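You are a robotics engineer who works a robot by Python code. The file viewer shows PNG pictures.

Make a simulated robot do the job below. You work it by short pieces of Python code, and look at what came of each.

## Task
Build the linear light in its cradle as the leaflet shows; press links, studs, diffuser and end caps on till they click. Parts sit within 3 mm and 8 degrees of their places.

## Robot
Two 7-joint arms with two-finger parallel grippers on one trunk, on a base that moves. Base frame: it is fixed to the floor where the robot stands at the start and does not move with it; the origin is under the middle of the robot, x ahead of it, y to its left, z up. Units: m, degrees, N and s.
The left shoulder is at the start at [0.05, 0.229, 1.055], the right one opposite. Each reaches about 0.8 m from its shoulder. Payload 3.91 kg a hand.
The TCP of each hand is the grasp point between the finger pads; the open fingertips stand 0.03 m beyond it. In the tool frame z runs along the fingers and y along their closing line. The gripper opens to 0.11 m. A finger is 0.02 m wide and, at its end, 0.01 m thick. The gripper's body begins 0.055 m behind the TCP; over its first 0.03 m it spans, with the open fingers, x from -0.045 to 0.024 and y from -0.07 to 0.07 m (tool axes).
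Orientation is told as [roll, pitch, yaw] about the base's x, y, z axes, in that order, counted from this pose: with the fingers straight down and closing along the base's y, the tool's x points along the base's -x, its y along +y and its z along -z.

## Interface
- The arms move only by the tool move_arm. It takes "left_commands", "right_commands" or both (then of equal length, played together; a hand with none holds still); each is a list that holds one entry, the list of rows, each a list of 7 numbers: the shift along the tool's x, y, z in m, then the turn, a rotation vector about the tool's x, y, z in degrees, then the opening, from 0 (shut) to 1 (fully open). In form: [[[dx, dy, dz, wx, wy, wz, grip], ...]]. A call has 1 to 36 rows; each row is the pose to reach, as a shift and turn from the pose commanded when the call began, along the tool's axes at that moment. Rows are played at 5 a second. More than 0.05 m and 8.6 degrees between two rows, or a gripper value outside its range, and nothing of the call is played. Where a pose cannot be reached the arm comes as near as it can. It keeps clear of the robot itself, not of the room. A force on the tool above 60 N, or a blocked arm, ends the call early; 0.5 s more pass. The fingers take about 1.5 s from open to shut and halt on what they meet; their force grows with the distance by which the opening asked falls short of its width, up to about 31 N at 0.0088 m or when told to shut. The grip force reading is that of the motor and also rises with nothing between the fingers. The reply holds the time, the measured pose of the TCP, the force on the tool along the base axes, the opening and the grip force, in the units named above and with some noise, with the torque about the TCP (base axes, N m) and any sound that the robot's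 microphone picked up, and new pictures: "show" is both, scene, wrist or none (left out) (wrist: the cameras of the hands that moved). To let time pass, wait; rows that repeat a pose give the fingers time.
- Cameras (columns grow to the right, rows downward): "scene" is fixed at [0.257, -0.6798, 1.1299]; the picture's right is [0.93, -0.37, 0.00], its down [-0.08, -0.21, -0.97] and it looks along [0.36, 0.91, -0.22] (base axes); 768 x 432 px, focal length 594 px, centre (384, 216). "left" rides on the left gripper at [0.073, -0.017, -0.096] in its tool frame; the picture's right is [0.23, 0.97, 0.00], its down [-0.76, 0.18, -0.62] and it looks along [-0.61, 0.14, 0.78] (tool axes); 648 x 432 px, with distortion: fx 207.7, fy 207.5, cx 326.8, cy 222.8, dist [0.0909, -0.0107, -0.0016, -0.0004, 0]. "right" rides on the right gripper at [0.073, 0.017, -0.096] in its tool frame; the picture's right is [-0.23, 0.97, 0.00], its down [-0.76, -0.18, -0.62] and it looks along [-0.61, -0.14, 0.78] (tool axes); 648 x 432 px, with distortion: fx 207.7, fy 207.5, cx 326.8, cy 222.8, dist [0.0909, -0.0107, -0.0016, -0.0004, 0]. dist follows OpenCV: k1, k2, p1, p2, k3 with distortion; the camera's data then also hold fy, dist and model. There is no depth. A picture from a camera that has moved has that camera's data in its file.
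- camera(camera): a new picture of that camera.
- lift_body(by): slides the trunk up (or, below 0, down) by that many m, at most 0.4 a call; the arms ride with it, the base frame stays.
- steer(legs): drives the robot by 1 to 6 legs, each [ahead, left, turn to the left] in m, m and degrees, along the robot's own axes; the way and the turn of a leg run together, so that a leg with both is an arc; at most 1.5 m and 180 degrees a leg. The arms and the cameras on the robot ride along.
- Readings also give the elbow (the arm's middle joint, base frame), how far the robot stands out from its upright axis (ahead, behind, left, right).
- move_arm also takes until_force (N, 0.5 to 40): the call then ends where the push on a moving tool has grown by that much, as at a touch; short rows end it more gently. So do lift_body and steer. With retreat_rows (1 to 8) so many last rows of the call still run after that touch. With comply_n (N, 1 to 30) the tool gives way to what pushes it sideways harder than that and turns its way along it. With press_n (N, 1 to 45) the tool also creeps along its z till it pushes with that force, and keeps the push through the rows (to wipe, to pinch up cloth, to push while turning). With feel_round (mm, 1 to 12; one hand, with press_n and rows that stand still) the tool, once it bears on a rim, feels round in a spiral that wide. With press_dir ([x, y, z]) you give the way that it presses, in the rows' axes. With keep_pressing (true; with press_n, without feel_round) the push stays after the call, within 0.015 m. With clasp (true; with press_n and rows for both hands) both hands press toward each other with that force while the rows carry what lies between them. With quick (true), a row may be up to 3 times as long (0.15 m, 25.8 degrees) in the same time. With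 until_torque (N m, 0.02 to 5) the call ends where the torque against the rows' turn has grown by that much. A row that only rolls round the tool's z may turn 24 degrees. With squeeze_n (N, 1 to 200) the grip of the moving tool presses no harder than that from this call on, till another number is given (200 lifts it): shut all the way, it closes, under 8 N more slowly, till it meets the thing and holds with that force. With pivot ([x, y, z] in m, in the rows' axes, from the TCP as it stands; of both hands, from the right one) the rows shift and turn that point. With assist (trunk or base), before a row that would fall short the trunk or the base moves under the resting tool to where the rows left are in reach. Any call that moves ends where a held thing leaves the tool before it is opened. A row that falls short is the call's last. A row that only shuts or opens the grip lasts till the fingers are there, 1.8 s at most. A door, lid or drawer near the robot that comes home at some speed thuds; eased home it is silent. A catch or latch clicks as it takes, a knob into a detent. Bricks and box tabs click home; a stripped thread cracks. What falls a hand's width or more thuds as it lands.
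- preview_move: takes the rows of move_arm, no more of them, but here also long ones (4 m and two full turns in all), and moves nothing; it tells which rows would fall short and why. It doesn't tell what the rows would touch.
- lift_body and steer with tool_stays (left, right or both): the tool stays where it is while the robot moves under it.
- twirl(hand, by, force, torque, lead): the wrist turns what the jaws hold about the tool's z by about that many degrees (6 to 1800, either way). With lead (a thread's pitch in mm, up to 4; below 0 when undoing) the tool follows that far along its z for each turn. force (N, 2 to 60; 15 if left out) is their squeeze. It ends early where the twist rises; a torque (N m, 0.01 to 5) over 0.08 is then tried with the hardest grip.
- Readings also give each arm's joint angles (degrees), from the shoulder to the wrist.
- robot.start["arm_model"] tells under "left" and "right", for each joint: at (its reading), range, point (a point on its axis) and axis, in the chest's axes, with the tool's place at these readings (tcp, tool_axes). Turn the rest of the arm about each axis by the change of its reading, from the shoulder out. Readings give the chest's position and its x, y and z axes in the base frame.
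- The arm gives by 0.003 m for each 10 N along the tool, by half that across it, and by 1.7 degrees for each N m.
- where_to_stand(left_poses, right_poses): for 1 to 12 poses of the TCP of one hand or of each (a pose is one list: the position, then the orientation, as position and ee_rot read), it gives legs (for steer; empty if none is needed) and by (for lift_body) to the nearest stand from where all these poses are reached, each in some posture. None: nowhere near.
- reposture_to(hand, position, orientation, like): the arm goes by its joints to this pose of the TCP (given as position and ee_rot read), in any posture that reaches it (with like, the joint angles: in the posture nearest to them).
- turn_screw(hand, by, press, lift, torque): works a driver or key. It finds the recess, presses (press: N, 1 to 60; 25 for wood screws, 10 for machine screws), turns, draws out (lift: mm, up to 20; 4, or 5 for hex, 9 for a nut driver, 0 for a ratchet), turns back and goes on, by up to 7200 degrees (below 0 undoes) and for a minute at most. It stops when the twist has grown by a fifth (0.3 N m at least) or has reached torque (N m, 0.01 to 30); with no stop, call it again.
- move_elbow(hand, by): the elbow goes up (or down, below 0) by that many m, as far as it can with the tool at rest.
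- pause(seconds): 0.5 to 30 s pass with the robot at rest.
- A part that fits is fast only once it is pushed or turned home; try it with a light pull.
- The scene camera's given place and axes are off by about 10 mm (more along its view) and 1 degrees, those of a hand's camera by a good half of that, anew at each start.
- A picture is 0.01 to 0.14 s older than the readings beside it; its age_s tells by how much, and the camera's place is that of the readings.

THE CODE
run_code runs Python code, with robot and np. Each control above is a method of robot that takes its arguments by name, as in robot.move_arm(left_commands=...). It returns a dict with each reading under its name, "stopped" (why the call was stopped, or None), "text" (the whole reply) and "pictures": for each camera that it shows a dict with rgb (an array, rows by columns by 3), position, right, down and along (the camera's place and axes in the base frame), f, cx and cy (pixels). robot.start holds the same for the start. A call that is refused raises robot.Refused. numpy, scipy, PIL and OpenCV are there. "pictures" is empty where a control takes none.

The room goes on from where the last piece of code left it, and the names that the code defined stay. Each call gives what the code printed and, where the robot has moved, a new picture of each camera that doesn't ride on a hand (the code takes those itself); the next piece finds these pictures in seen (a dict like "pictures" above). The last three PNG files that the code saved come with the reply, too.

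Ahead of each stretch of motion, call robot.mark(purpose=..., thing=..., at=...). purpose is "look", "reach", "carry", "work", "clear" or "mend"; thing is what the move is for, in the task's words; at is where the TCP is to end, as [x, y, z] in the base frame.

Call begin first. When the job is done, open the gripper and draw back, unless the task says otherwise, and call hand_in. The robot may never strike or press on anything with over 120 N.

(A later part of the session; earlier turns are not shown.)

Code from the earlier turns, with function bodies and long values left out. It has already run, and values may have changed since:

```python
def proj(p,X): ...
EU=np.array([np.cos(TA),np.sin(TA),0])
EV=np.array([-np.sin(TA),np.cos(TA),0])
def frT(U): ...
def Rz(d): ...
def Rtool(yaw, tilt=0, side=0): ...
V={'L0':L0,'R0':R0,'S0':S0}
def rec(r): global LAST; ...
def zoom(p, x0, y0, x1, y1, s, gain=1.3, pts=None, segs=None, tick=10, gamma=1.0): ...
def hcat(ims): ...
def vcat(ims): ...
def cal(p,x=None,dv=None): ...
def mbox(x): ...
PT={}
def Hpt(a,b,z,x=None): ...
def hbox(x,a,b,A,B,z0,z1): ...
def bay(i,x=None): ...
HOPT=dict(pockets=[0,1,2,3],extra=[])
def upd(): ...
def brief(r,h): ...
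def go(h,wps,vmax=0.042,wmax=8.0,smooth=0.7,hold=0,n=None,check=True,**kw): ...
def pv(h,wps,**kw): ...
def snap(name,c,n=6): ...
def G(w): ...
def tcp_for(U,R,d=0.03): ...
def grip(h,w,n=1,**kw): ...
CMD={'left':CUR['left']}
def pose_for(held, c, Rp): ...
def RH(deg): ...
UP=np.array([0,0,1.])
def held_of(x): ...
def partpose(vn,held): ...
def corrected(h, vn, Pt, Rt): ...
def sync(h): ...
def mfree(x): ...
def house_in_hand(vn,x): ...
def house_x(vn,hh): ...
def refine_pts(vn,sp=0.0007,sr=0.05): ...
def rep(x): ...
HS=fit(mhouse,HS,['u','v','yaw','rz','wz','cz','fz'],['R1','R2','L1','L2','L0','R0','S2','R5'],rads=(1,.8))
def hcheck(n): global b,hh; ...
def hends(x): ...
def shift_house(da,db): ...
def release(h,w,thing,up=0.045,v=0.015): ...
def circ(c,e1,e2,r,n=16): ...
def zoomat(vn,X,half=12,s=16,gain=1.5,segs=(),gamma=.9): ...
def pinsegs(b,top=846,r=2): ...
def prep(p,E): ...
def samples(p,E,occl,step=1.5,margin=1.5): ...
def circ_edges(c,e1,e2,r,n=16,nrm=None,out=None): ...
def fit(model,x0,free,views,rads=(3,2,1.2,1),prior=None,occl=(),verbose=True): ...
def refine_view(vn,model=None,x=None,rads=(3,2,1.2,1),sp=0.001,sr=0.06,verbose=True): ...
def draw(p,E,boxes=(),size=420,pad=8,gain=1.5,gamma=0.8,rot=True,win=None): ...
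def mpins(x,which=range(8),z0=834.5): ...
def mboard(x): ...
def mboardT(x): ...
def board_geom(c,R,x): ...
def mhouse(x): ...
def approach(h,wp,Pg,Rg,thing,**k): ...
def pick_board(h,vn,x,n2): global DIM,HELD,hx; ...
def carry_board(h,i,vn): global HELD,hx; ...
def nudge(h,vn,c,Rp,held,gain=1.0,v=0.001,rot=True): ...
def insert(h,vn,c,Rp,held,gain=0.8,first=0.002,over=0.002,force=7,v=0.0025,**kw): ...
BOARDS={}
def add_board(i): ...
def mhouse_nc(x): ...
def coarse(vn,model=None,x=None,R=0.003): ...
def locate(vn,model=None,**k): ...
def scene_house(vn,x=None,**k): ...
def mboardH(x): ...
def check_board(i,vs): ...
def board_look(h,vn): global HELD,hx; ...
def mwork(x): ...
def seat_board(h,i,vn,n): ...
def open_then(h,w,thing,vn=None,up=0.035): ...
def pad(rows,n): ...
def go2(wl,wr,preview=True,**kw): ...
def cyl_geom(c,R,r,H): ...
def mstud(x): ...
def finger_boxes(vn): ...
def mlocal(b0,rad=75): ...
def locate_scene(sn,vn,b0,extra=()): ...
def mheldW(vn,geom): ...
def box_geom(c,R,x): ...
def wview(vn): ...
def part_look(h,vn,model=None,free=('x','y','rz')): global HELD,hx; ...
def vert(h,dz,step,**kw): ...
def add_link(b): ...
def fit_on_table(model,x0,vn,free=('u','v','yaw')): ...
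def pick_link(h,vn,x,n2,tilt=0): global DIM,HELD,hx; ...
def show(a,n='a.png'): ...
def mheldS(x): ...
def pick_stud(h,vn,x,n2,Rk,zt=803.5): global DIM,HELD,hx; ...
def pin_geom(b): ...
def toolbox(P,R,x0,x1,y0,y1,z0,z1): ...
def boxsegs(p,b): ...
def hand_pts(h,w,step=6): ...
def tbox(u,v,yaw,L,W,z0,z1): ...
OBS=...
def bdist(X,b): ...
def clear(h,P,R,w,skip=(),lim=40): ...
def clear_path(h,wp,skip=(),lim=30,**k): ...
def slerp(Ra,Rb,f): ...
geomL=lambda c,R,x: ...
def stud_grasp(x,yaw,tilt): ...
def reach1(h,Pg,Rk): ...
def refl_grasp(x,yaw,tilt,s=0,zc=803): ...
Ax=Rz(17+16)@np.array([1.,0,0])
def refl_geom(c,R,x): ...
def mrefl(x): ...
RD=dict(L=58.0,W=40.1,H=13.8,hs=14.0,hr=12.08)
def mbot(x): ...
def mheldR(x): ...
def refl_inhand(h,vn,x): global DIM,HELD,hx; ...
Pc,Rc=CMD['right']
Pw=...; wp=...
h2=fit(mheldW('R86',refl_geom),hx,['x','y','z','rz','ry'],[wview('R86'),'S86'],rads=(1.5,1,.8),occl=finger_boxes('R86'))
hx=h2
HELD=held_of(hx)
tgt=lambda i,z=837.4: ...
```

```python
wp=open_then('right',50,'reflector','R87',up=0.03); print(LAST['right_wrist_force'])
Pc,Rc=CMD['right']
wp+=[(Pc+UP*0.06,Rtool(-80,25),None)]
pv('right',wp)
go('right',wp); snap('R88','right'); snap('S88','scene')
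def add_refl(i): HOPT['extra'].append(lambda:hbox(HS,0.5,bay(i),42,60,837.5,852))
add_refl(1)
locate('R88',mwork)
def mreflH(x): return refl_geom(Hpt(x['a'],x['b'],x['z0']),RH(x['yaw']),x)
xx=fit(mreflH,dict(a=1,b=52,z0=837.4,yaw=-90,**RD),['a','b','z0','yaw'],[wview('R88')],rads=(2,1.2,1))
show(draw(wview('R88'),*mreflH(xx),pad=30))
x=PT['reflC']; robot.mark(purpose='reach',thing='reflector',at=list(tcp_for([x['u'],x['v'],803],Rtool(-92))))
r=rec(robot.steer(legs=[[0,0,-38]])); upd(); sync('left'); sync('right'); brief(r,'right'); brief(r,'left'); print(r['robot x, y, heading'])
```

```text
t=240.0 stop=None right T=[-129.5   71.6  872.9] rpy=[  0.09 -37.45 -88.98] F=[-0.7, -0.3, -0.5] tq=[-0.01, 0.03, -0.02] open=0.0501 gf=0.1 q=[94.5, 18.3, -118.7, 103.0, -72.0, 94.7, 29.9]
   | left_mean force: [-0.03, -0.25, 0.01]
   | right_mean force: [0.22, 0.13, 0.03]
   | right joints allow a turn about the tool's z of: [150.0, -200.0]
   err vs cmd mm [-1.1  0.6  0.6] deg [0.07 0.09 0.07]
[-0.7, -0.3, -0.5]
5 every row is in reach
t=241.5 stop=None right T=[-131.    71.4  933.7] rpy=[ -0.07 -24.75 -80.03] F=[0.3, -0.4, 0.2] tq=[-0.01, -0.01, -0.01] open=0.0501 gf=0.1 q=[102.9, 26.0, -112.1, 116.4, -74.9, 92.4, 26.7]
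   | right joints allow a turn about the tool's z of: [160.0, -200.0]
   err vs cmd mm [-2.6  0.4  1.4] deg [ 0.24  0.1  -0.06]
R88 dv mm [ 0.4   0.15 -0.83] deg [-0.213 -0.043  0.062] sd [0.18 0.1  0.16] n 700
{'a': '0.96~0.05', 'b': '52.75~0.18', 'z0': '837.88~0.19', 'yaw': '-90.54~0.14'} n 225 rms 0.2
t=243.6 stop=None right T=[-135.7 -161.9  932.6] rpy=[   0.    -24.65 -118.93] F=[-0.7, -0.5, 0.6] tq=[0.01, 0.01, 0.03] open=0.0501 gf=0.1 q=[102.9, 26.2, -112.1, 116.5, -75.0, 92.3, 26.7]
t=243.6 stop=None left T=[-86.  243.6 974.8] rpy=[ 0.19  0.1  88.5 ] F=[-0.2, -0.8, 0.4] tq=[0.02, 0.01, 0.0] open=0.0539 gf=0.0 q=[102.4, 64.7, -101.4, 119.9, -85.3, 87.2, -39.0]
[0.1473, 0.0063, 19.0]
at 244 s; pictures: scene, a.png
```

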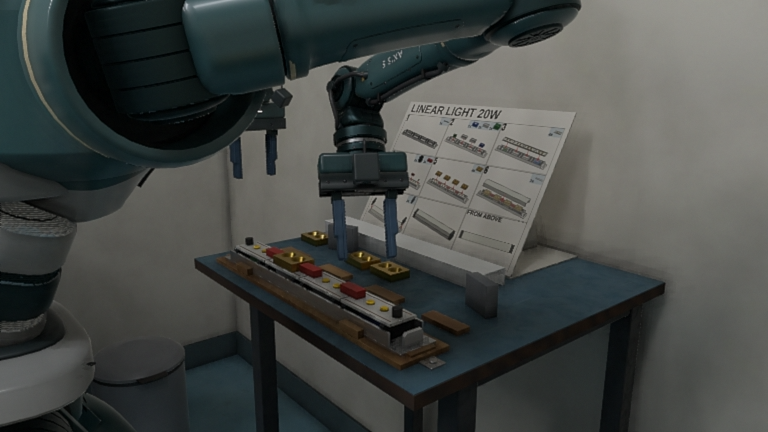

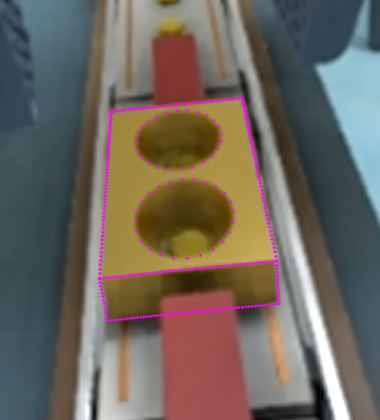

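```python
def to_refl(h,key,wp0,yaw,vn):
    x=dict(PT[key],**RD); Pg,Rk=refl_grasp(x,yaw,0,zc=803.5)
    wp=wp0+[(Pg+UP*0.06,Rk,G(52)),(Pg+UP*0.04,Rk,None,0.02),(Pg+UP*0.022,Rk,None,0.006)]
    cl=clear_path(h,wp+[(Pg,Rk,None)],skip=(key,'table')); print(cl); assert min(cl.values(),default=99)>4
    approach(h,wp,Pg,Rk,'reflector'); snap(vn,h)
    x=fit_on_table(mrefl,x,vn); show(hcat([draw(vn,*mrefl(x)),np.clip(V[vn]['rgb'][::-1,::-1]*1.4,0,255).astype(np.uint8)])); return x
xC=to_refl('right','reflC',[],PT['reflC']['yaw'],'R89')
```

```text
{'diff': 14.0}
12 every row is in reach
t=246.1 stop=None right T=[ 28.6  -8.7 855. ] rpy=[  0.03  -0.06 -91.9 ] F=[0.7, 0.0, -0.1] tq=[0.01, -0.02, 0.0] open=0.0514 gf=0.0 q=[86.9, 6.5, -105.5, 73.0, -88.2, 74.0, -19.3]
   | right joints allow a turn about the tool's z of: [190.0, -150.0]
   err vs cmd mm [ 0.1 -0.6 -0.5] deg [-0.07 -0.03  0.1 ]
{'u': '28.47~0.03', 'v': '-9.04~0.06', 'yaw': '-91.99~0.07', 'z0': '800.61~0.11'} n 270 rms 0.11
at 246 s; pictures: scene, a.png
```

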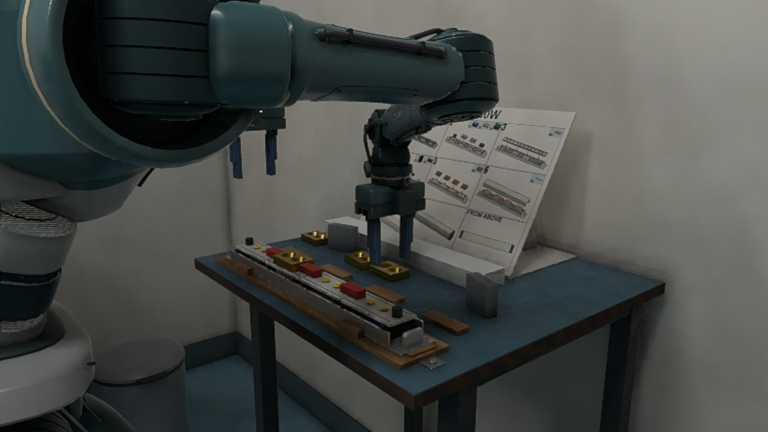

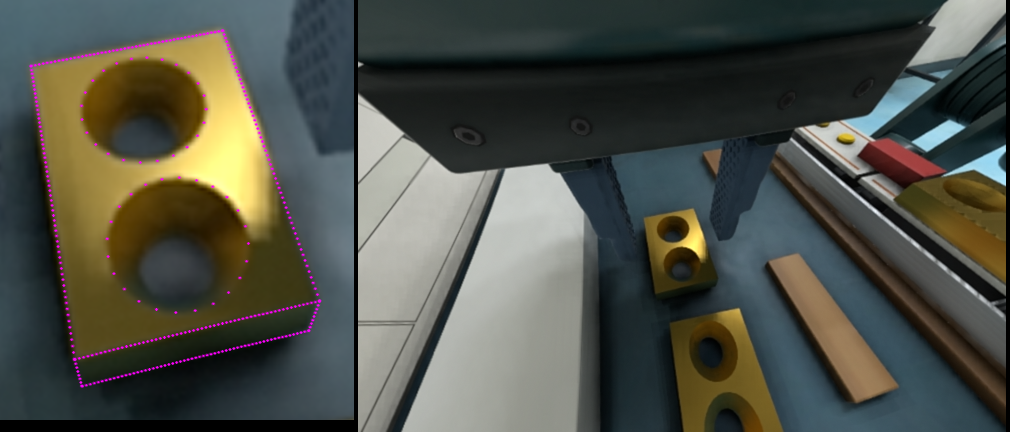

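```python
def take_refl(h,key,x,vn,n2,yaw):
    Pk,Rk=refl_grasp(x,yaw,0,zc=x['z0']+3.5); Pt,Rt=corrected(h,vn,Pk,Rk)
    go(h,[(Pt,Rt,G(48))],vmax=0.006); grip(h,0,squeeze_n=200); assert abs(LAST[h+'_opening']-0.0395)<0.0015
    snap(n2,h); x2=refl_inhand(h,n2,dict(x,yaw=yaw)); OBS.pop(key,None); return x2
def carry_refl(h,i,yaw,vn,z=853):
    global hx,HELD
    Pw,Rw=pose_for(HELD,tgt(i,z),RH(yaw)); Pc,Rc=CMD[h]
    wp=[(Pc+UP*0.025,Rc,None,0.015),(np.r_[(0.8*Pc+0.2*Pw)[:2],Pw[2]+0.022],slerp(Rc,Rw,.2),None),(np.r_[(0.1*Pc+0.9*Pw)[:2],Pw[2]+0.03],Rw,None),(Pw+UP*0.018,Rw,None,0.02),(Pw,Rw,None,0.005)]
    r=pv(h,wp+[(Pw-UP*0.017,Rw,None)]); cl=clear_path(h,wp,skip=('table',)); print(cl); assert 'every row' in r['text'] and min(cl.values(),default=99)>4
    robot.mark(purpose='carry',thing='reflector',at=list(Pw-UP*0.015)); go(h,wp)
    part_look(h,vn,mheldR,('x','y','z','rz','ry')); sn='S'+vn[1:]
    snap(sn,'scene'); locate_scene(sn,vn,bay(i))
    h2=fit(mheldW(vn,refl_geom),hx,['x','y','z','rz','ry'],[wview(vn),sn],rads=(1.5,1,.8),occl=finger_boxes(vn)); print(partpose(vn,held_of(h2)))
    show(hcat([draw(wview(vn),*mheldW(vn,refl_geom)(h2)),draw(sn,*mheldW(vn,refl_geom)(h2),pad=20),draw(vn,*mwork(HS),size=500)])); return h2
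x2=take_refl('right','reflC',xC,'R89','R90',xC['yaw'])
h2=carry_refl('right',3,-90,'R91')
```

```text
t=247.9 stop=None right T=[ 27.8  -6.5 832.9] rpy=[ -0.    -0.03 -92.02] F=[0.2, 0.0, -0.3] tq=[-0.01, -0.01, -0.01] open=0.0484 gf=0.1 q=[84.8, 5.8, -106.5, 71.5, -89.5, 72.3, -19.5]
   | right joints allow a turn about the tool's z of: [190.0, -150.0]
   err vs cmd mm [-0.1  1.7 -1.4] deg [-0.08 -0.09  0.07]
t=248.5 stop=None right T=[ 27.6  -6.4 833.3] rpy=[ -0.    -0.03 -92.02] F=[0.8, 1.2, -0.5] tq=[0.02, 0.05, 0.02] open=0.0397 gf=30.8 q=[84.8, 5.8, -106.5, 71.6, -89.5, 72.4, -19.4]
   | left_mean force: [-0.13, -0.23, -0.1]
   | right_mean force: [0.25, -0.31, 0.09]
   | right joints allow a turn about the tool's z of: [190.0, -150.0]
   err vs cmd mm [-0.3  1.9 -1. ] deg [-0.08 -0.09  0.07]
{'u': '28.10~0.03', 'v': '-7.64~0.06', 'yaw': '-92.02~0.07', 'z0': '799.33~0.09'} n 248 rms 0.11
{'x': -1.03, 'y': 0.11, 'z': 34.24, 'rx': 0.04, 'ry': -0.01, 'rz': -0.01}
14 every row is in reach
{}
t=251.6 stop=None right T=[-126.7 -173.4  888.1] rpy=[ -0.34   0.33 -88.99] F=[-0.2, -0.3, -0.6] tq=[-0.01, 0.0, -0.03] open=0.0394 gf=31.2 q=[96.1, 44.3, -112.1, 128.4, -97.3, 73.2, -4.6]
   | right joints allow a turn about the tool's z of: [180.0, -160.0]
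   err vs cmd mm [-0.7 -0.2  0.9] deg [0.31 0.38 0.26]
{'x': '-0.93~0.10', 'y': '0.07~0.04', 'z': '34.21~0.15', 'rz': '0.07~0.09', 'ry': '0.46~0.14'} n 295 rms 0.14
R91 dv mm [ 1.05 -0.32  0.22] deg [ 0.016 -0.003 -0.055] sd [0.19 0.19 0.11] n 303
part [   0.66 -158.55  854.29] [ -0.34   0.86 -89.87]
S91 dv mm [-0.24  0.55  0.73] deg [ 0. -0.  0.] sd [0.31 0.77 0.35] n 254
{'x': '-0.82~0.06', 'y': '0.05~0.05', 'z': '34.02~0.07', 'rz': '0.10~0.09', 'ry': '0.52~0.11'} n 363 rms 0.16
(array([   0.6396, -158.4403,  854.477 ]), array([ -0.3437,   0.9217, -89.8974]))
at 252 s; pictures: scene, a.png
```

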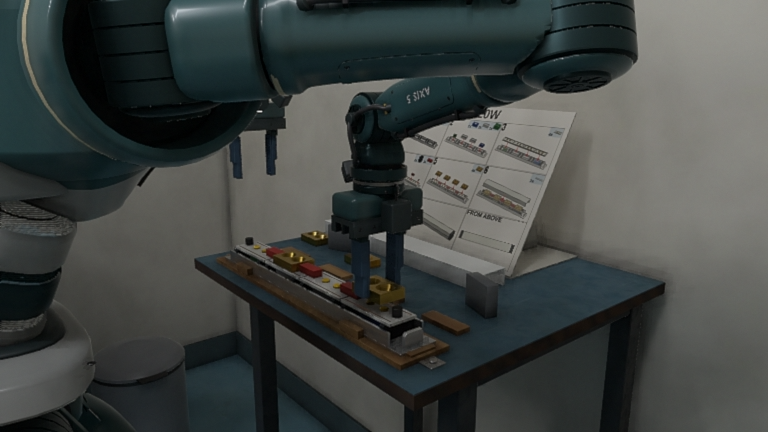

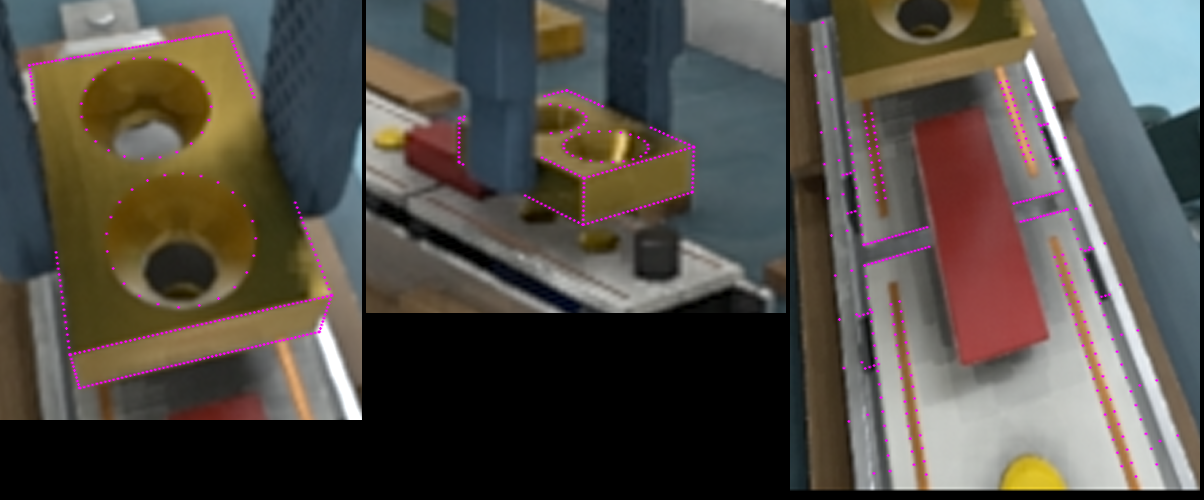

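```python
def seat_refl(h,i,yaw,h2,vn,n2):
    global hx,HELD
    hx=dict(h2,ry=h2['ry']*0.4); HELD=held_of(hx)
    r=insert(h,vn,tgt(i),RH(yaw),HELD,0.9,first=0.003,over=0.002,force=4,v=0.003)
    c,e=part_look(h,n2,mheldR,('x','y','z','rz','ry')); sn='S'+n2[1:]; snap(sn,'scene')
    show(hcat([draw(wview(n2),*mheldW(n2,refl_geom)(hx),pad=20),draw(sn,*mheldW(n2,refl_geom)(hx),pad=20)])); return c,e
c,e=seat_refl('right',3,-90,h2,'R91','R92')
```

```text
t=254.3 stop=stopped in row 11 (right hand): the force on the tool changed by as much as was asked; the commanded pose now lies on the row's line, as far along as the tool got right T=[-126.6 -172.1  871.5] rpy=[  0.52  -0.39 -89.55] F=[0.8, 0.3, 0.3] tq=[0.06, -0.02, 0.02] open=0.0394 gf=30.8 q=[94.0, 43.0, -113.3, 127.9, -101.0, 72.5, -2.3]
   | right joints allow a turn about the tool's z of: [180.0, -170.0]
   | stopped in row 11 (right hand): the force on the tool changed by as much as was asked; the commanded pose now lies on the row's line, as far along as the tool got
   err vs cmd mm [0.  0.2 3.3] deg [ 0.15 -0.17 -0.2 ]
{'x': '-1.05~0.08', 'y': '0.22~0.04', 'z': '34.39~0.12', 'rz': '0.09~0.07', 'ry': '0.37~0.12'} n 295 rms 0.14
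R92 dv mm [-0.18  0.19  1.89] deg [-0.234  0.012 -0.08 ] sd [0.15 0.11 0.09] n 324
part [   0.37 -157.39  838.37] [  0.53  -0.2  -90.45]
at 254 s; pictures: scene, a.png
```

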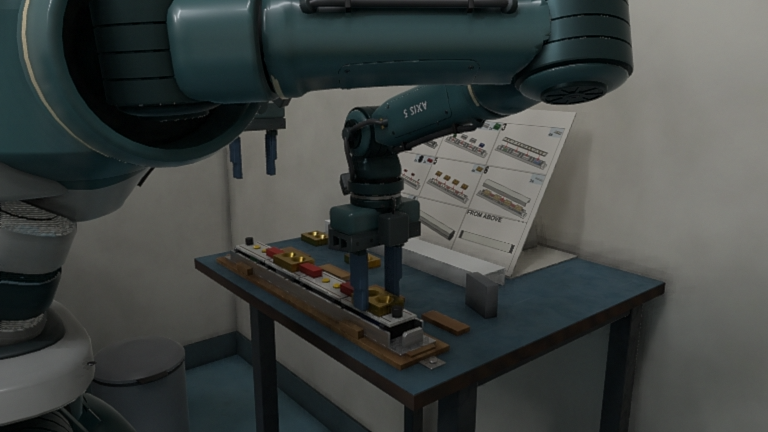

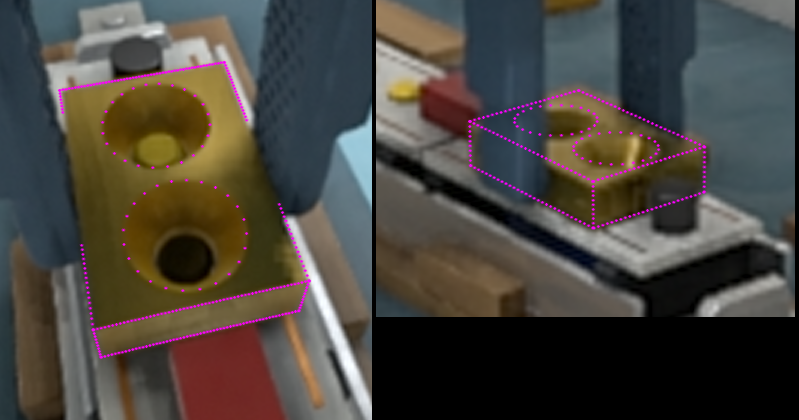

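```python
wp=open_then('right',50,'reflector','R92',up=0.035); print(LAST['right_wrist_force']); add_refl(3)
xB=to_refl('right','reflB',wp,PT['reflB']['yaw'],'R93')
```

```text
t=254.9 stop=None right T=[-126.1 -174.   871.6] rpy=[  0.44  -0.45 -89.57] F=[0.9, 0.3, 0.6] tq=[-0.02, 0.01, 0.01] open=0.0496 gf=0.2 q=[94.0, 43.3, -113.4, 127.9, -101.0, 72.4, -2.6]
   | left_mean force: [-0.14, -0.03, -0.26]
   | right_mean force: [-0.16, 0.17, 0.29]
   | right joints allow a turn about the tool's z of: [180.0, -170.0]
   err vs cmd mm [ 0.2 -1.7 -1.2] deg [0.12 0.14 0.03]
[0.9, 0.3, 0.6]
{'diff': 14.2}
15 every row is in reach
t=258.2 stop=None right T=[ 25.   66.4 853. ] rpy=[ -0.27   0.15 -93.95] F=[-0.3, 0.2, 0.6] tq=[0.01, 0.01, 0.0] open=0.0516 gf=0.1 q=[85.2, -7.4, -104.4, 57.7, -86.2, 75.8, -18.7]
   | right joints allow a turn about the tool's z of: [190.0, -150.0]
   err vs cmd mm [-1.9 -1.  -2.5] deg [0.17 0.26 0.41]
{'u': '26.46~0.03', 'v': '67.14~0.06', 'yaw': '-94.41~0.08', 'z0': '799.51~0.11'} n 273 rms 0.11
at 258 s; pictures: scene, a.png
```

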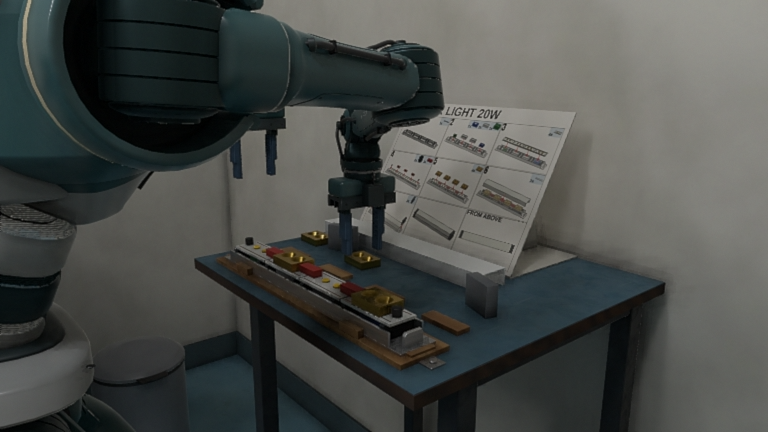

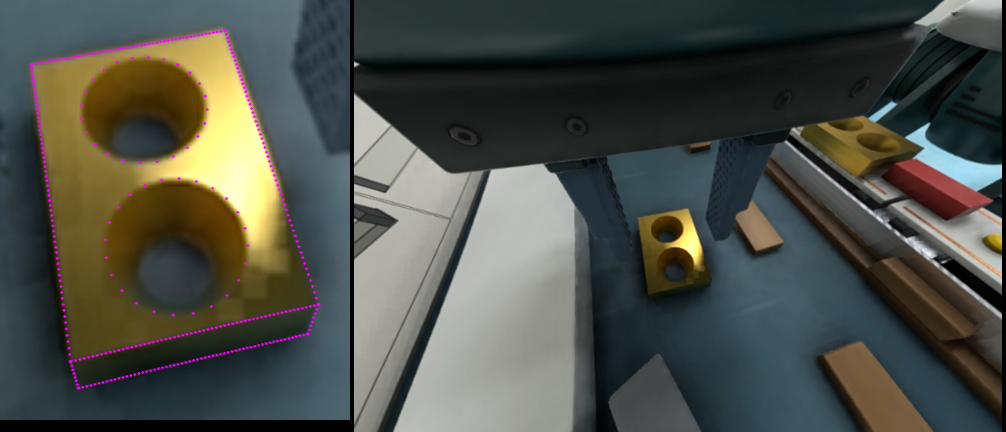

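```python
x2=take_refl('right','reflB',xB,'R93','R94',xB['yaw'])
h2=carry_refl('right',2,-90,'R95',z=854)
```

```text
t=259.5 stop=None right T=[ 24.3  67.  833.9] rpy=[  0.06  -0.11 -94.67] F=[0.4, 0.1, 0.5] tq=[0.01, 0.0, 0.02] open=0.049 gf=0.0 q=[83.4, -8.0, -105.7, 56.9, -87.5, 74.2, -17.8]
   | right joints allow a turn about the tool's z of: [190.0, -150.0]
   err vs cmd mm [-3.3 -0.7 -1.4] deg [0.07 0.19 0.17]
t=260.0 stop=None right T=[ 24.4  66.9 833.9] rpy=[  0.06  -0.1  -94.67] F=[0.2, -0.1, 0.7] tq=[0.01, 0.03, 0.02] open=0.0397 gf=31.4 q=[83.4, -8.0, -105.7, 56.9, -87.5, 74.2, -17.8]
   | left_mean force: [-0.15, -0.1, 0.22]
   | right_mean force: [-0.05, 0.03, -0.2]
   | right joints allow a turn about the tool's z of: [190.0, -150.0]
   err vs cmd mm [-3.2 -0.8 -1.4] deg [0.08 0.18 0.17]
{'u': '24.90~0.03', 'v': '66.94~0.06', 'yaw': '-94.71~0.07', 'z0': '800.22~0.09'} n 248 rms 0.1
{'x': 1.03, 'y': 0.11, 'z': 34.3, 'rx': 0.15, 'ry': 0.05, 'rz': 0.05}
14 every row is in reach
{}
t=263.0 stop=None right T=[-125.5  -68.2  887.6] rpy=[ -0.24  -0.34 -89.32] F=[-0.2, -0.3, -0.5] tq=[-0.02, 0.01, 0.0] open=0.0394 gf=31.2 q=[94.2, 22.4, -107.9, 117.8, -93.8, 74.1, 6.8]
   | right joints allow a turn about the tool's z of: [170.0, -170.0]
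   err vs cmd mm [ 1.7  1.5 -0.7] deg [-0.29  0.38 -0.13]
{'x': '1.19~0.09', 'y': '0.17~0.03', 'z': '34.22~0.13', 'rz': '0.17~0.07', 'ry': '0.52~0.14'} n 297 rms 0.14
R95 dv mm [0.8  0.13 0.09] deg [-0.053 -0.073 -0.096] sd [0.19 0.17 0.12] n 311
part [  2.48 -51.04 853.86] [ -0.28   0.16 -90.35]
S95 dv mm [-0.5   0.94  0.59] deg [ 0. -0.  0.] sd [0.29 0.86 0.35] n 214
{'x': '1.10~0.06', 'y': '0.14~0.03', 'z': '34.37~0.08', 'rz': '0.21~0.07', 'ry': '0.40~0.12'} n 355 rms 0.15
(array([  2.4555, -51.1353, 853.7086]), array([ -0.2809,   0.0435, -90.3909]))
at 263 s; pictures: scene, a.png
```

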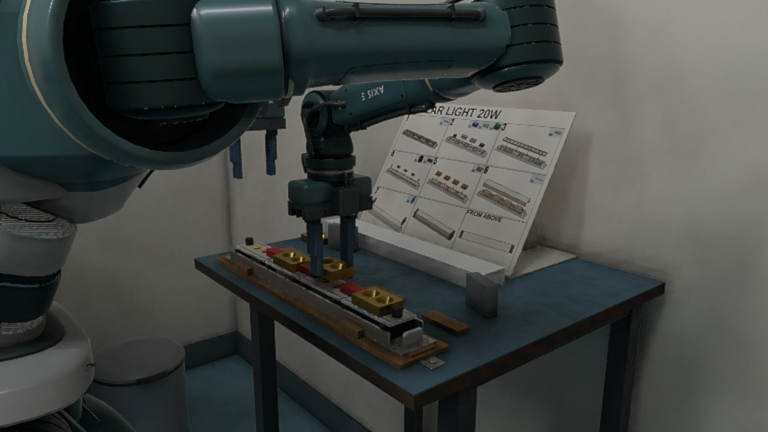

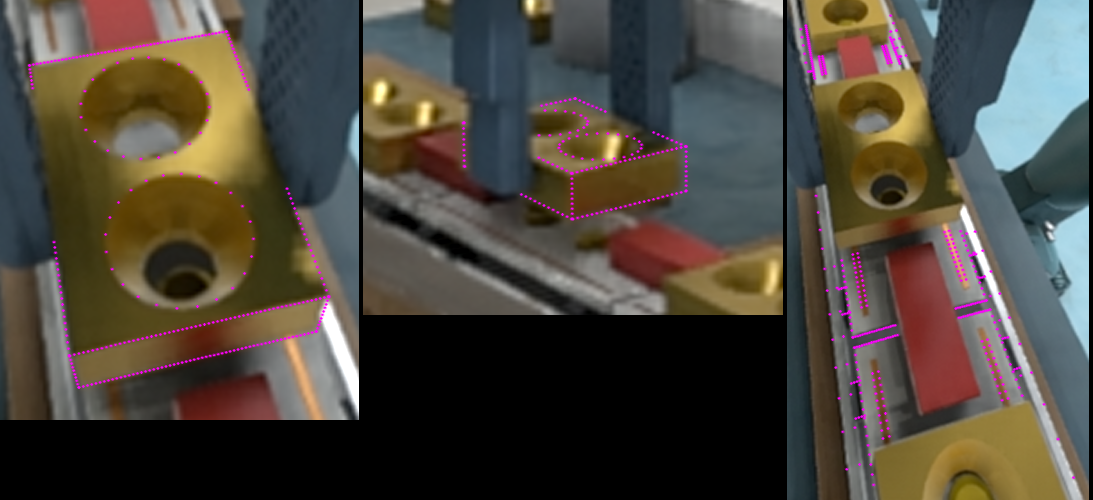

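```python
hx=dict(h2,ry=0.15); HELD=held_of(hx)
Pn,Rn=nudge('right','R95',tgt(2,843),RH(-90),HELD,0.85); mid=Pn.copy(); mid[2]=CMD['right'][0][2]-0.003
go('right',[(mid,Rn,None,0.0015),(Pn,Rn,None,0.003)],smooth=0.3)
c,e=part_look('right','R96',mheldR,('x','y','rz'))
assert abs(c[0]-.5)<1.5 and abs(c[1]+52.4)<1.5
r=insert('right','R96',tgt(2),RH(-90),HELD,0.8,first=0.001,over=0.002,force=4,v=0.0025)
c,e=part_look('right','R97',mheldR,('x','y','rz')); snap('S97','scene')
show(hcat([draw(wview('R97'),*mheldW('R97',refl_geom)(hx),pad=20),draw('S97',*mheldW('R97',refl_geom)(hx),pad=20)]))
```

```text
t=264.5 stop=None right T=[-127.5  -70.3  877.3] rpy=[  0.03   0.07 -88.89] F=[-0.7, -0.6, -0.4] tq=[0.02, 0.01, -0.02] open=0.0394 gf=31.3 q=[93.1, 22.8, -108.9, 118.2, -96.0, 73.0, 6.9]
   | right joints allow a turn about the tool's z of: [180.0, -180.0]
   err vs cmd mm [ 1.4  0.6 -0.3] deg [-0.06  0.36 -0.03]
{'x': '1.05~0.03', 'y': '0.30~0.03', 'rz': '-0.05~0.07'} n 295 rms 0.15
R96 dv mm [ 0.78 -0.24 -0.75] deg [-0.1   -0.077 -0.023] sd [0.16 0.13 0.1 ] n 330
part [  0.9  -53.1  842.75] [ -0.03   0.15 -89.61]
t=266.2 stop=stopped in row 6 (right hand): the force on the tool changed by as much as was asked; the commanded pose now lies on the row's line, as far along as the tool got right T=[-128.5  -69.9  871.6] rpy=[  0.14   0.02 -88.89] F=[-1.0, -0.8, 0.1] tq=[-0.02, 0.0, 0.0] open=0.0394 gf=30.9 q=[92.5, 22.5, -109.4, 118.1, -96.8, 72.7, 7.2]
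   | right joints allow a turn about the tool's z of: [180.0, -180.0]
   | stopped in row 6 (right hand): the force on the tool changed by as much as was asked; the commanded pose now lies on the row's line, as far along as the tool got
   err vs cmd mm [0.8 0.3 1.4] deg [0.01 0.27 0.28]
{'x': '1.01~0.03', 'y': '0.18~0.03', 'rz': '0.03~0.08'} n 295 rms 0.13
R97 dv mm [1.09 0.44 0.63] deg [ 0.003 -0.036 -0.014] sd [0.15 0.12 0.09] n 356
part [  0.13 -52.84 837.75] [  0.1    0.18 -89.68]
at 266 s; pictures: scene, a.png
```

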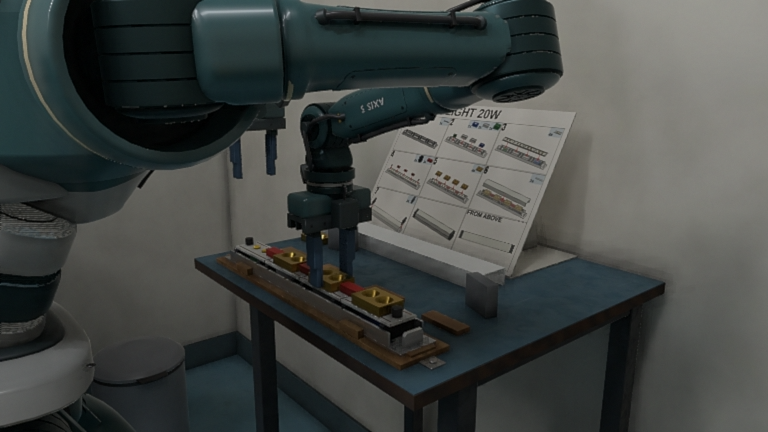

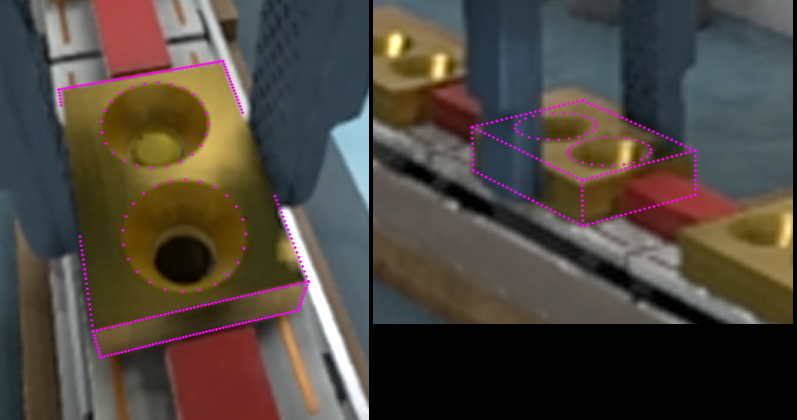

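```python
wr=open_then('right',50,'reflector','R97',up=0.035); print(LAST['right_wrist_force']); add_refl(2)
Pc,Rc=CMD['right']; Rp=Rtool(PT['cap2']['yaw']+90)
wr+=[(Pc+UP*0.06-EV*0.01+EU*0.01,slerp(Rc,Rp,.08),None),(frT([37,-222,965]),Rp,G(72))]
x=dict(PT['reflA'],**RD); yawA=x['yaw']+180; Pg,Rk=refl_grasp(x,yawA,0,zc=803.5)
sync('left')
wl=[(Pg+UP*0.06,Rk,G(50)),(Pg+UP*0.04,Rk,None,0.02),(Pg+UP*0.022,Rk,None,0.006)]
print(clear_path('left',wl+[(Pg,Rk,None)],skip=('reflA','table')),clear_path('right',wr))
pv('left',wl+[(Pg,Rk,None)]); pv('right',wr)
```

```text
t=266.8 stop=None right T=[-128.   -69.1  872. ] rpy=[  0.06   0.09 -89.23] F=[0.6, 0.0, -0.5] tq=[0.01, -0.01, 0.01] open=0.0498 gf=0.1 q=[92.5, 22.6, -109.3, 118.1, -96.8, 72.7, 7.5]
   | left_mean force: [-0.07, 0.18, -0.31]
   | right_mean force: [0.01, -0.13, 0.15]
   | right joints allow a turn about the tool's z of: [180.0, -180.0]
   err vs cmd mm [-0.3  1.1 -0.2] deg [ 0.05  0.19 -0.33]
[0.6, 0.0, -0.5]
{'diff': 2.5} {}
10 every row is in reach
13 every row is in reach
at 267 s; pictures: scene
```

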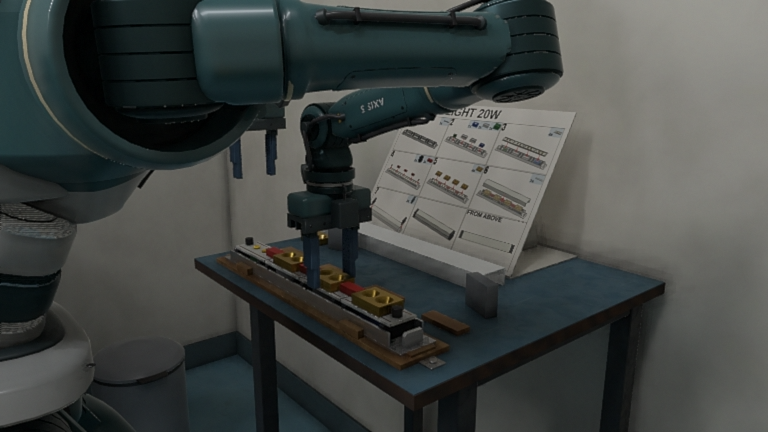

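```python
wl=[(Pg+UP*0.06,Rk,G(47)),(Pg+UP*0.045,Rk,None,0.02),(Pg+UP*0.026,Rk,None,0.006)]
robot.mark(purpose='reach',thing='reflector',at=list(Pg))
r=go2(wl,wr); snap('L98','left'); snap('R98','right'); snap('S98','scene')
xA=fit_on_table(mrefl,x,'L98')
show(hcat([draw('L98',*mrefl(xA)),np.clip(V['L98']['rgb'][::-1,::-1]*1.4,0,255).astype(np.uint8)]))
show(np.clip(V['R98']['rgb'][::-1,::-1]*1.4,0,255),'b.png')
```

```text
13 every row is in reach
t=270.0 stop=None left T=[ 37.1 234.7 860.5] rpy=[ 0.1   0.04 89.02] F=[0.6, -0.6, 0.3] tq=[0.01, -0.01, -0.03] open=0.0472 gf=0.1 q=[88.7, 44.7, -105.6, 86.9, -89.9, 73.5, -50.7]
   | left joints allow a turn about the tool's z of: [120.0, -220.0]
   | right joints allow a turn about the tool's z of: [280.0, -60.0]
   err [-0.8 -0.2  1. ]
t=270.0 stop=None right T=[  38.  -218.7  965.4] rpy=[  0.12   0.35 -17.36] F=[-0.8, -0.8, -0.1] tq=[0.04, -0.03, 0.01] open=0.0716 gf=0.1 q=[99.3, 41.8, -101.2, 94.1, -83.1, 84.7, -109.2]
   | left joints allow a turn about the tool's z of: [120.0, -220.0]
   | right joints allow a turn about the tool's z of: [280.0, -60.0]
   err [1.  3.3 0.4]
{'u': '37.22~0.03', 'v': '236.01~0.06', 'yaw': '-91.13~0.09', 'z0': '800.68~0.12'} n 257 rms 0.08
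at 270 s; pictures: scene, a.png, b.png
```

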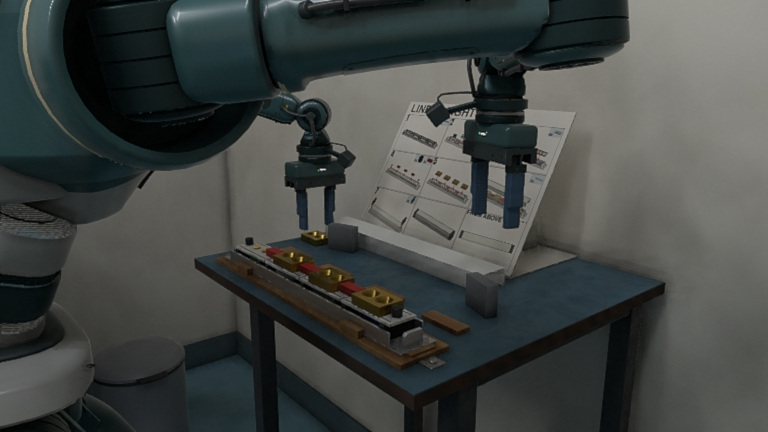

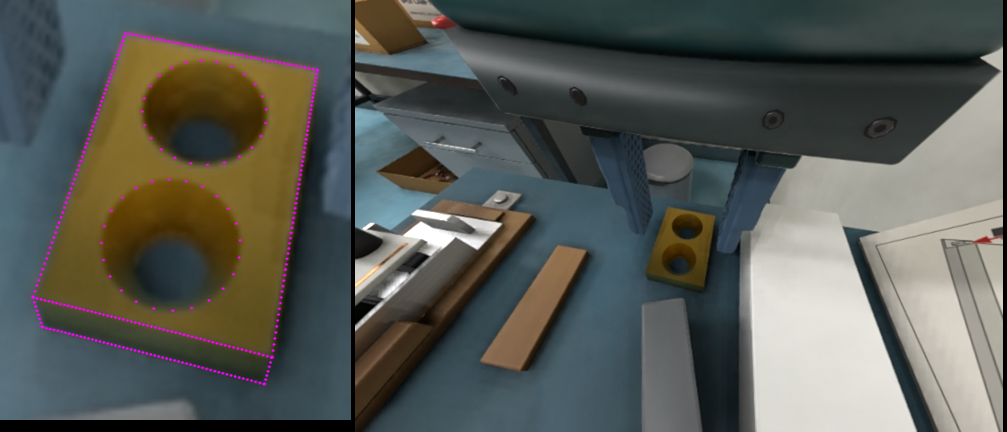

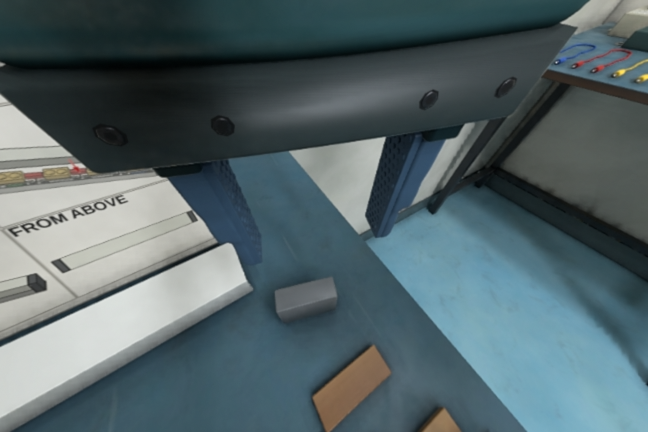

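```python
def take_refl(h,key,x,vn,n2,yaw,w=48,dz=3.5):
    Pk,Rk=refl_grasp(x,yaw,0,zc=x['z0']+dz); Pt,Rt=corrected(h,vn,Pk,Rk)
    go(h,[(Pt,Rt,G(w))],vmax=0.006); grip(h,0,squeeze_n=200); assert abs(LAST[h+'_opening']-0.0395)<0.0015
    snap(n2,h); x2=refl_inhand(h,n2,dict(x,yaw=yaw)); OBS.pop(key,None); return x2
x2=take_refl('left','reflA',xA,'L98','L99',xA['yaw']+180,w=47,dz=4.5)
h2=carry_refl('left',0,90,'L100',z=854)
```

```text
t=271.7 stop=None left T=[ 39.1 236.7 834.5] rpy=[ 0.09  0.1  89.08] F=[0.0, -0.2, 0.1] tq=[0.02, 0.01, 0.0] open=0.0472 gf=0.1 q=[85.7, 43.7, -106.1, 84.6, -91.2, 70.8, -51.4]
   | left joints allow a turn about the tool's z of: [120.0, -220.0]
   err vs cmd mm [0.8 0.3 1. ] deg [-0.16  0.19  0.21]
t=272.7 stop=None left T=[ 38.9 236.7 834.5] rpy=[ 0.09  0.1  89.04] F=[-0.7, 0.3, 0.0] tq=[0.0, -0.01, 0.01] open=0.0396 gf=30.7 q=[85.7, 43.7, -106.1, 84.6, -91.3, 70.8, -51.4]
   | left_mean force: [-0.04, 0.01, -0.09]
   | right_mean force: [-0.51, 0.15, 0.03]
   | left joints allow a turn about the tool's z of: [120.0, -220.0]
   err vs cmd mm [0.6 0.4 1. ] deg [-0.15  0.18  0.17]
{'u': '37.89~0.03', 'v': '235.77~0.06', 'yaw': '88.99~0.07', 'z0': '800.16~0.09'} n 243 rms 0.09
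{'x': 0.37, 'y': 0.1, 'z': 34.28, 'rx': 0.08, 'ry': -0.14, 'rz': 0.07}
14 every row is in reach
{'diff': 27.5}
t=275.5 stop=None left T=[-131.   142.5  887.5] rpy=[-0.14  0.03 90.63] F=[0.7, -0.4, -0.3] tq=[-0.01, 0.02, -0.02] open=0.0396 gf=30.3 q=[90.6, 49.4, -106.2, 128.0, -99.7, 77.4, -11.8]
   | left joints allow a turn about the tool's z of: [160.0, -180.0]
   err vs cmd mm [-1.3  0.6 -0.8] deg [ 0.12 -0.22 -0.19]
{'x': '0.24~0.08', 'y': '0.15~0.04', 'z': '34.66~0.13', 'rz': '-0.04~0.07', 'ry': '-0.05~0.13'} n 286 rms 0.13
L100 dv mm [ 1.89 -1.05  0.12] deg [-0.023 -0.097 -0.019] sd [0.19 0.19 0.12] n 272
part [  1.27 157.61 852.82] [-0.29  0.02 89.91]
S100 dv mm [-0.5   0.53  0.65] deg [ 0. -0.  0.] sd [0.27 0.94 0.32] n 135
{'x': '0.27~0.06', 'y': '0.13~0.04', 'z': '34.59~0.08', 'rz': '-0.04~0.07', 'ry': '-0.01~0.11'} n 345 rms 0.15
(array([  1.2957, 157.5731, 852.8875]), array([-0.2913,  0.0518, 89.9099]))
at 276 s; pictures: scene, a.png
```

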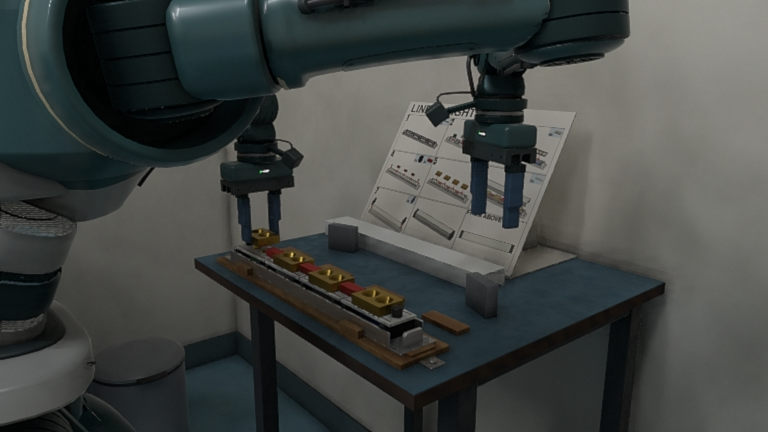

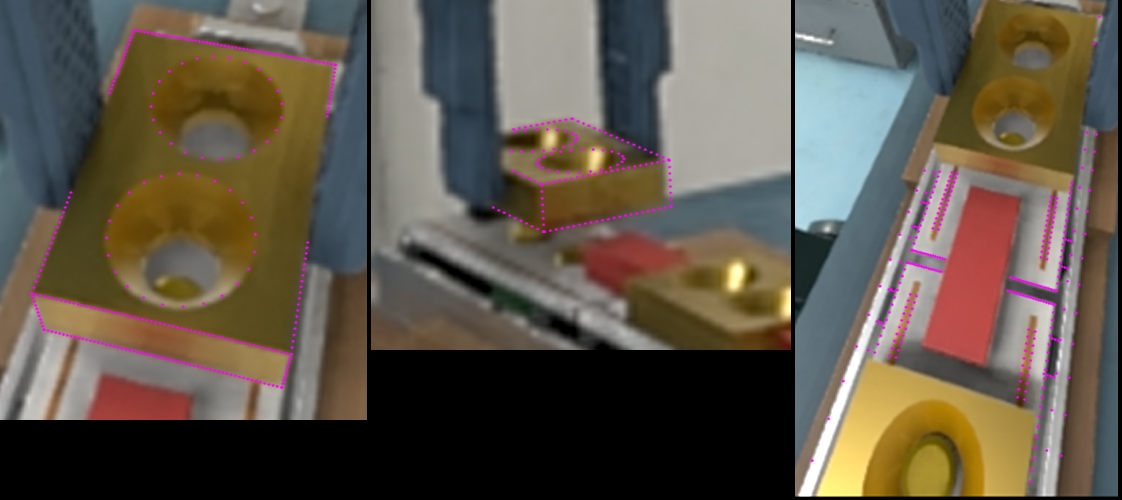

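```python
c,e=seat_refl('left',0,90,h2,'L100','L101')
ims=[]
q=PT['diff']; Ld=Rz(17+q['yaw'])[:,0]
endR=frT([q['u'],q['v'],815])+Ld*0.2145
for vn in ('R74','R75','R98','S84','S73'):
    p=cal(vn); c0=proj(p,np.array([endR]))[0]; s=60 if vn[0]=='R' else 35
    a=zoom(p,c0[0]-s,c0[1]-s,c0[0]+s,c0[1]+s,200/s,gain=1.3,tick=0); ims.append(a[::-1,::-1] if vn[0]=='R' else a)
show(vcat([hcat(ims[:3]),hcat(ims[3:])]),'b.png')
```

```text
t=278.0 stop=stopped in row 10 (left hand): the force on the tool changed by as much as was asked; the commanded pose now lies on the row's line, as far along as the tool got left T=[-132.1  142.7  871.1] rpy=[-0.2   0.02 90.6 ] F=[-0.3, -0.4, 1.0] tq=[-0.03, 0.05, 0.0] open=0.0396 gf=30.9 q=[88.6, 49.1, -107.2, 127.4, -102.2, 76.1, -11.5]
   | left joints allow a turn about the tool's z of: [160.0, -180.0]
   | stopped in row 10 (left hand): the force on the tool changed by as much as was asked; the commanded pose now lies on the row's line, as far along as the tool got
   err vs cmd mm [-1.8  0.7  0.3] deg [ 0.07 -0.54 -0.31]
{'x': '-0.08~0.09', 'y': '0.16~0.04', 'z': '34.99~0.14', 'rz': '0.16~0.08', 'ry': '-0.40~0.14'} n 286 rms 0.12
L101 dv mm [2.79 0.02 1.81] deg [-0.07  -0.078 -0.023] sd [0.16 0.11 0.1 ] n 294
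part [  0.14 158.38 837.4 ] [-0.36 -0.29 89.66]
at 278 s; pictures: scene, a.png, b.png
```

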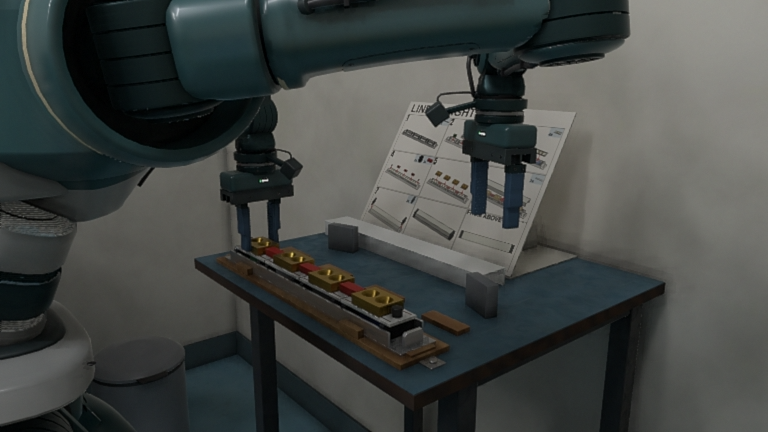

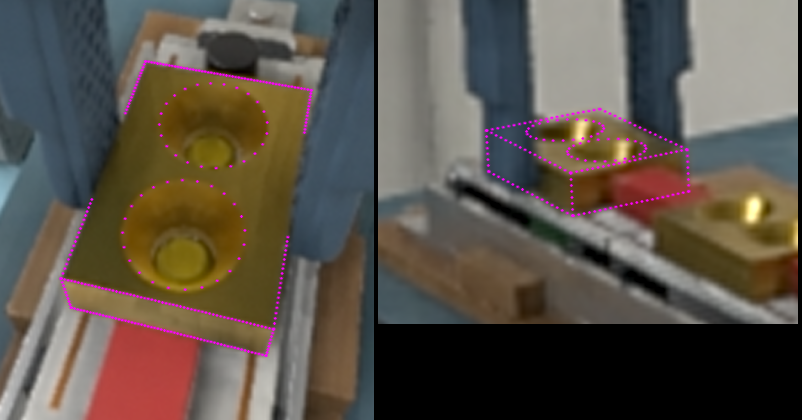

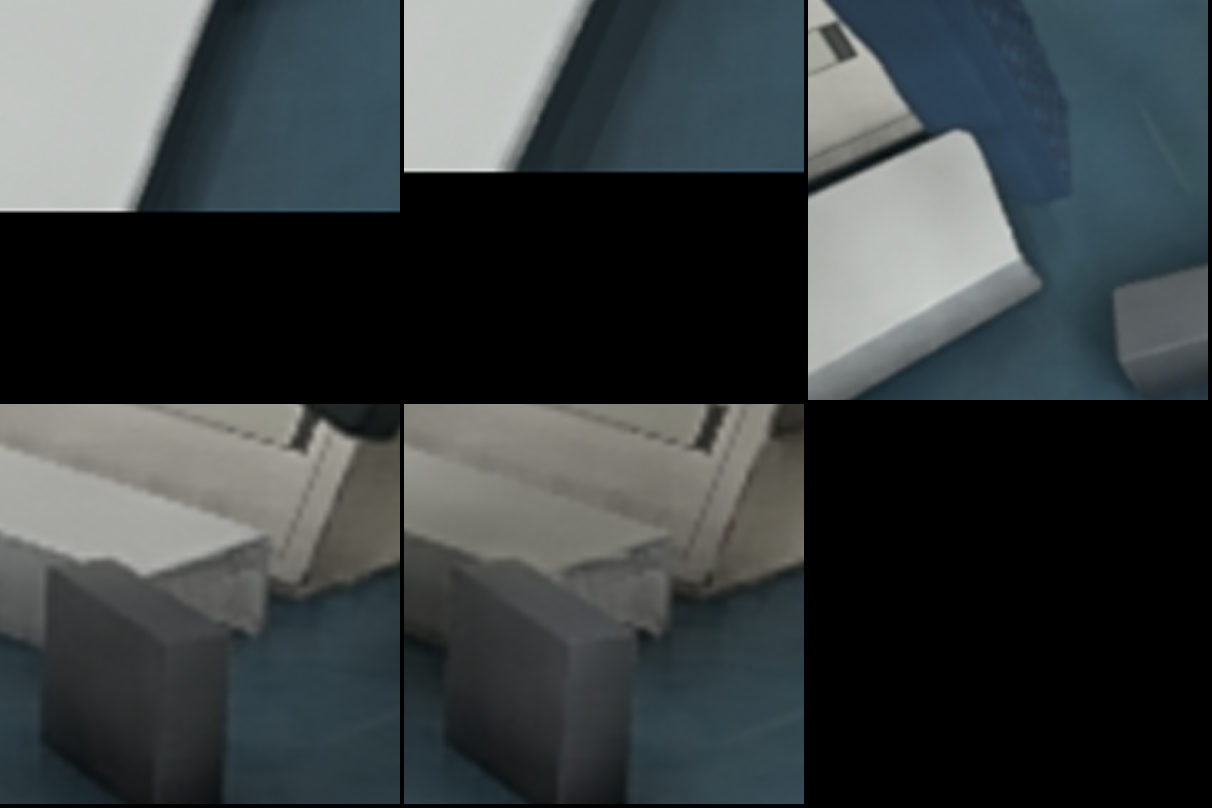

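```python
wp=open_then('left',50,'reflector','L101',up=0.035); print(LAST['left_wrist_force']); add_refl(0)
x=PT['diff']; Rk=Rtool(x['yaw']+180); Pg=tcp_for([x['u'],x['v'],808],Rk)
wp+=[(Pg+UP*0.075-EU*0.03,Rk,G(70)),(Pg+UP*0.052,Rk,None,0.02),(Pg+UP*0.034,Rk,None,0.006)]
cl=clear_path('left',wp+[(Pg,Rk,None)],skip=('diff','table')); print(cl); assert min(cl.values(),default=99)>8
approach('left',wp,Pg,Rk,'diffuser'); snap('L102','left'); snap('S102','scene'); snap('R102','right')
xd=fit(mbox,x,['u','v','yaw','z0'],['L102'],rads=(3,2,1.2,1),prior=dict(z0=.5))
xd2=fit(mbox,x,['u','v','yaw','L','W','H'],['L102','R102','S102','S84'],rads=(3,2,1.2,1),occl=[OBS['cap1'],OBS['cap2']])
show(hcat([draw('L102',*mbox(xd),size=600),np.clip(V['L102']['rgb'][::-1,::-1]*1.2,0,255).astype(np.uint8)]))
show(zoom(V['S102'],220,225,440,345,5,tick=0,gain=1.5),'b.png')
```

```text
t=278.8 stop=None left T=[-132.1  142.7  871.1] rpy=[-0.2   0.02 90.6 ] F=[0.1, -0.1, -0.5] tq=[0.0, 0.01, 0.0] open=0.0494 gf=0.1 q=[88.6, 49.1, -107.2, 127.4, -102.2, 76.1, -11.5]
   | left_mean force: [-0.15, 0.05, -0.01]
   | right_mean force: [0.31, -0.08, 0.1]
   | left joints allow a turn about the tool's z of: [160.0, -180.0]
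   err vs cmd mm [-1.9  0.6 -1.3] deg [0.08 0.09 0.03]
[0.1, -0.1, -0.5]
{'leaf': 12.6, 'foot': 17.5}
15 every row is in reach
t=282.0 stop=None left T=[113.3  59.1 871. ] rpy=[ 0.6  -0.14 90.89] F=[-0.4, 0.0, 0.8] tq=[0.01, 0.02, 0.0] open=0.0696 gf=0.0 q=[85.3, 10.6, -99.8, 54.8, -87.3, 79.2, -47.0]
   | left joints allow a turn about the tool's z of: [120.0, -220.0]
   err vs cmd mm [-0.   1.6 -1. ] deg [0.13 0.6  0.12]
{'u': '111.57~0.11', 'v': '57.53~10.00', 'yaw': '-89.42~0.04', 'z0': '799.23~0.15'} n 56 rms 0.16
{'u': '112.08~0.04', 'v': '57.53~0.22', 'yaw': '-89.20~0.02', 'L': '428.26~0.44', 'W': '57.66~0.08', 'H': '29.57~0.06'} n 560 rms 0.19
at 282 s; pictures: scene, a.png, b.png
```

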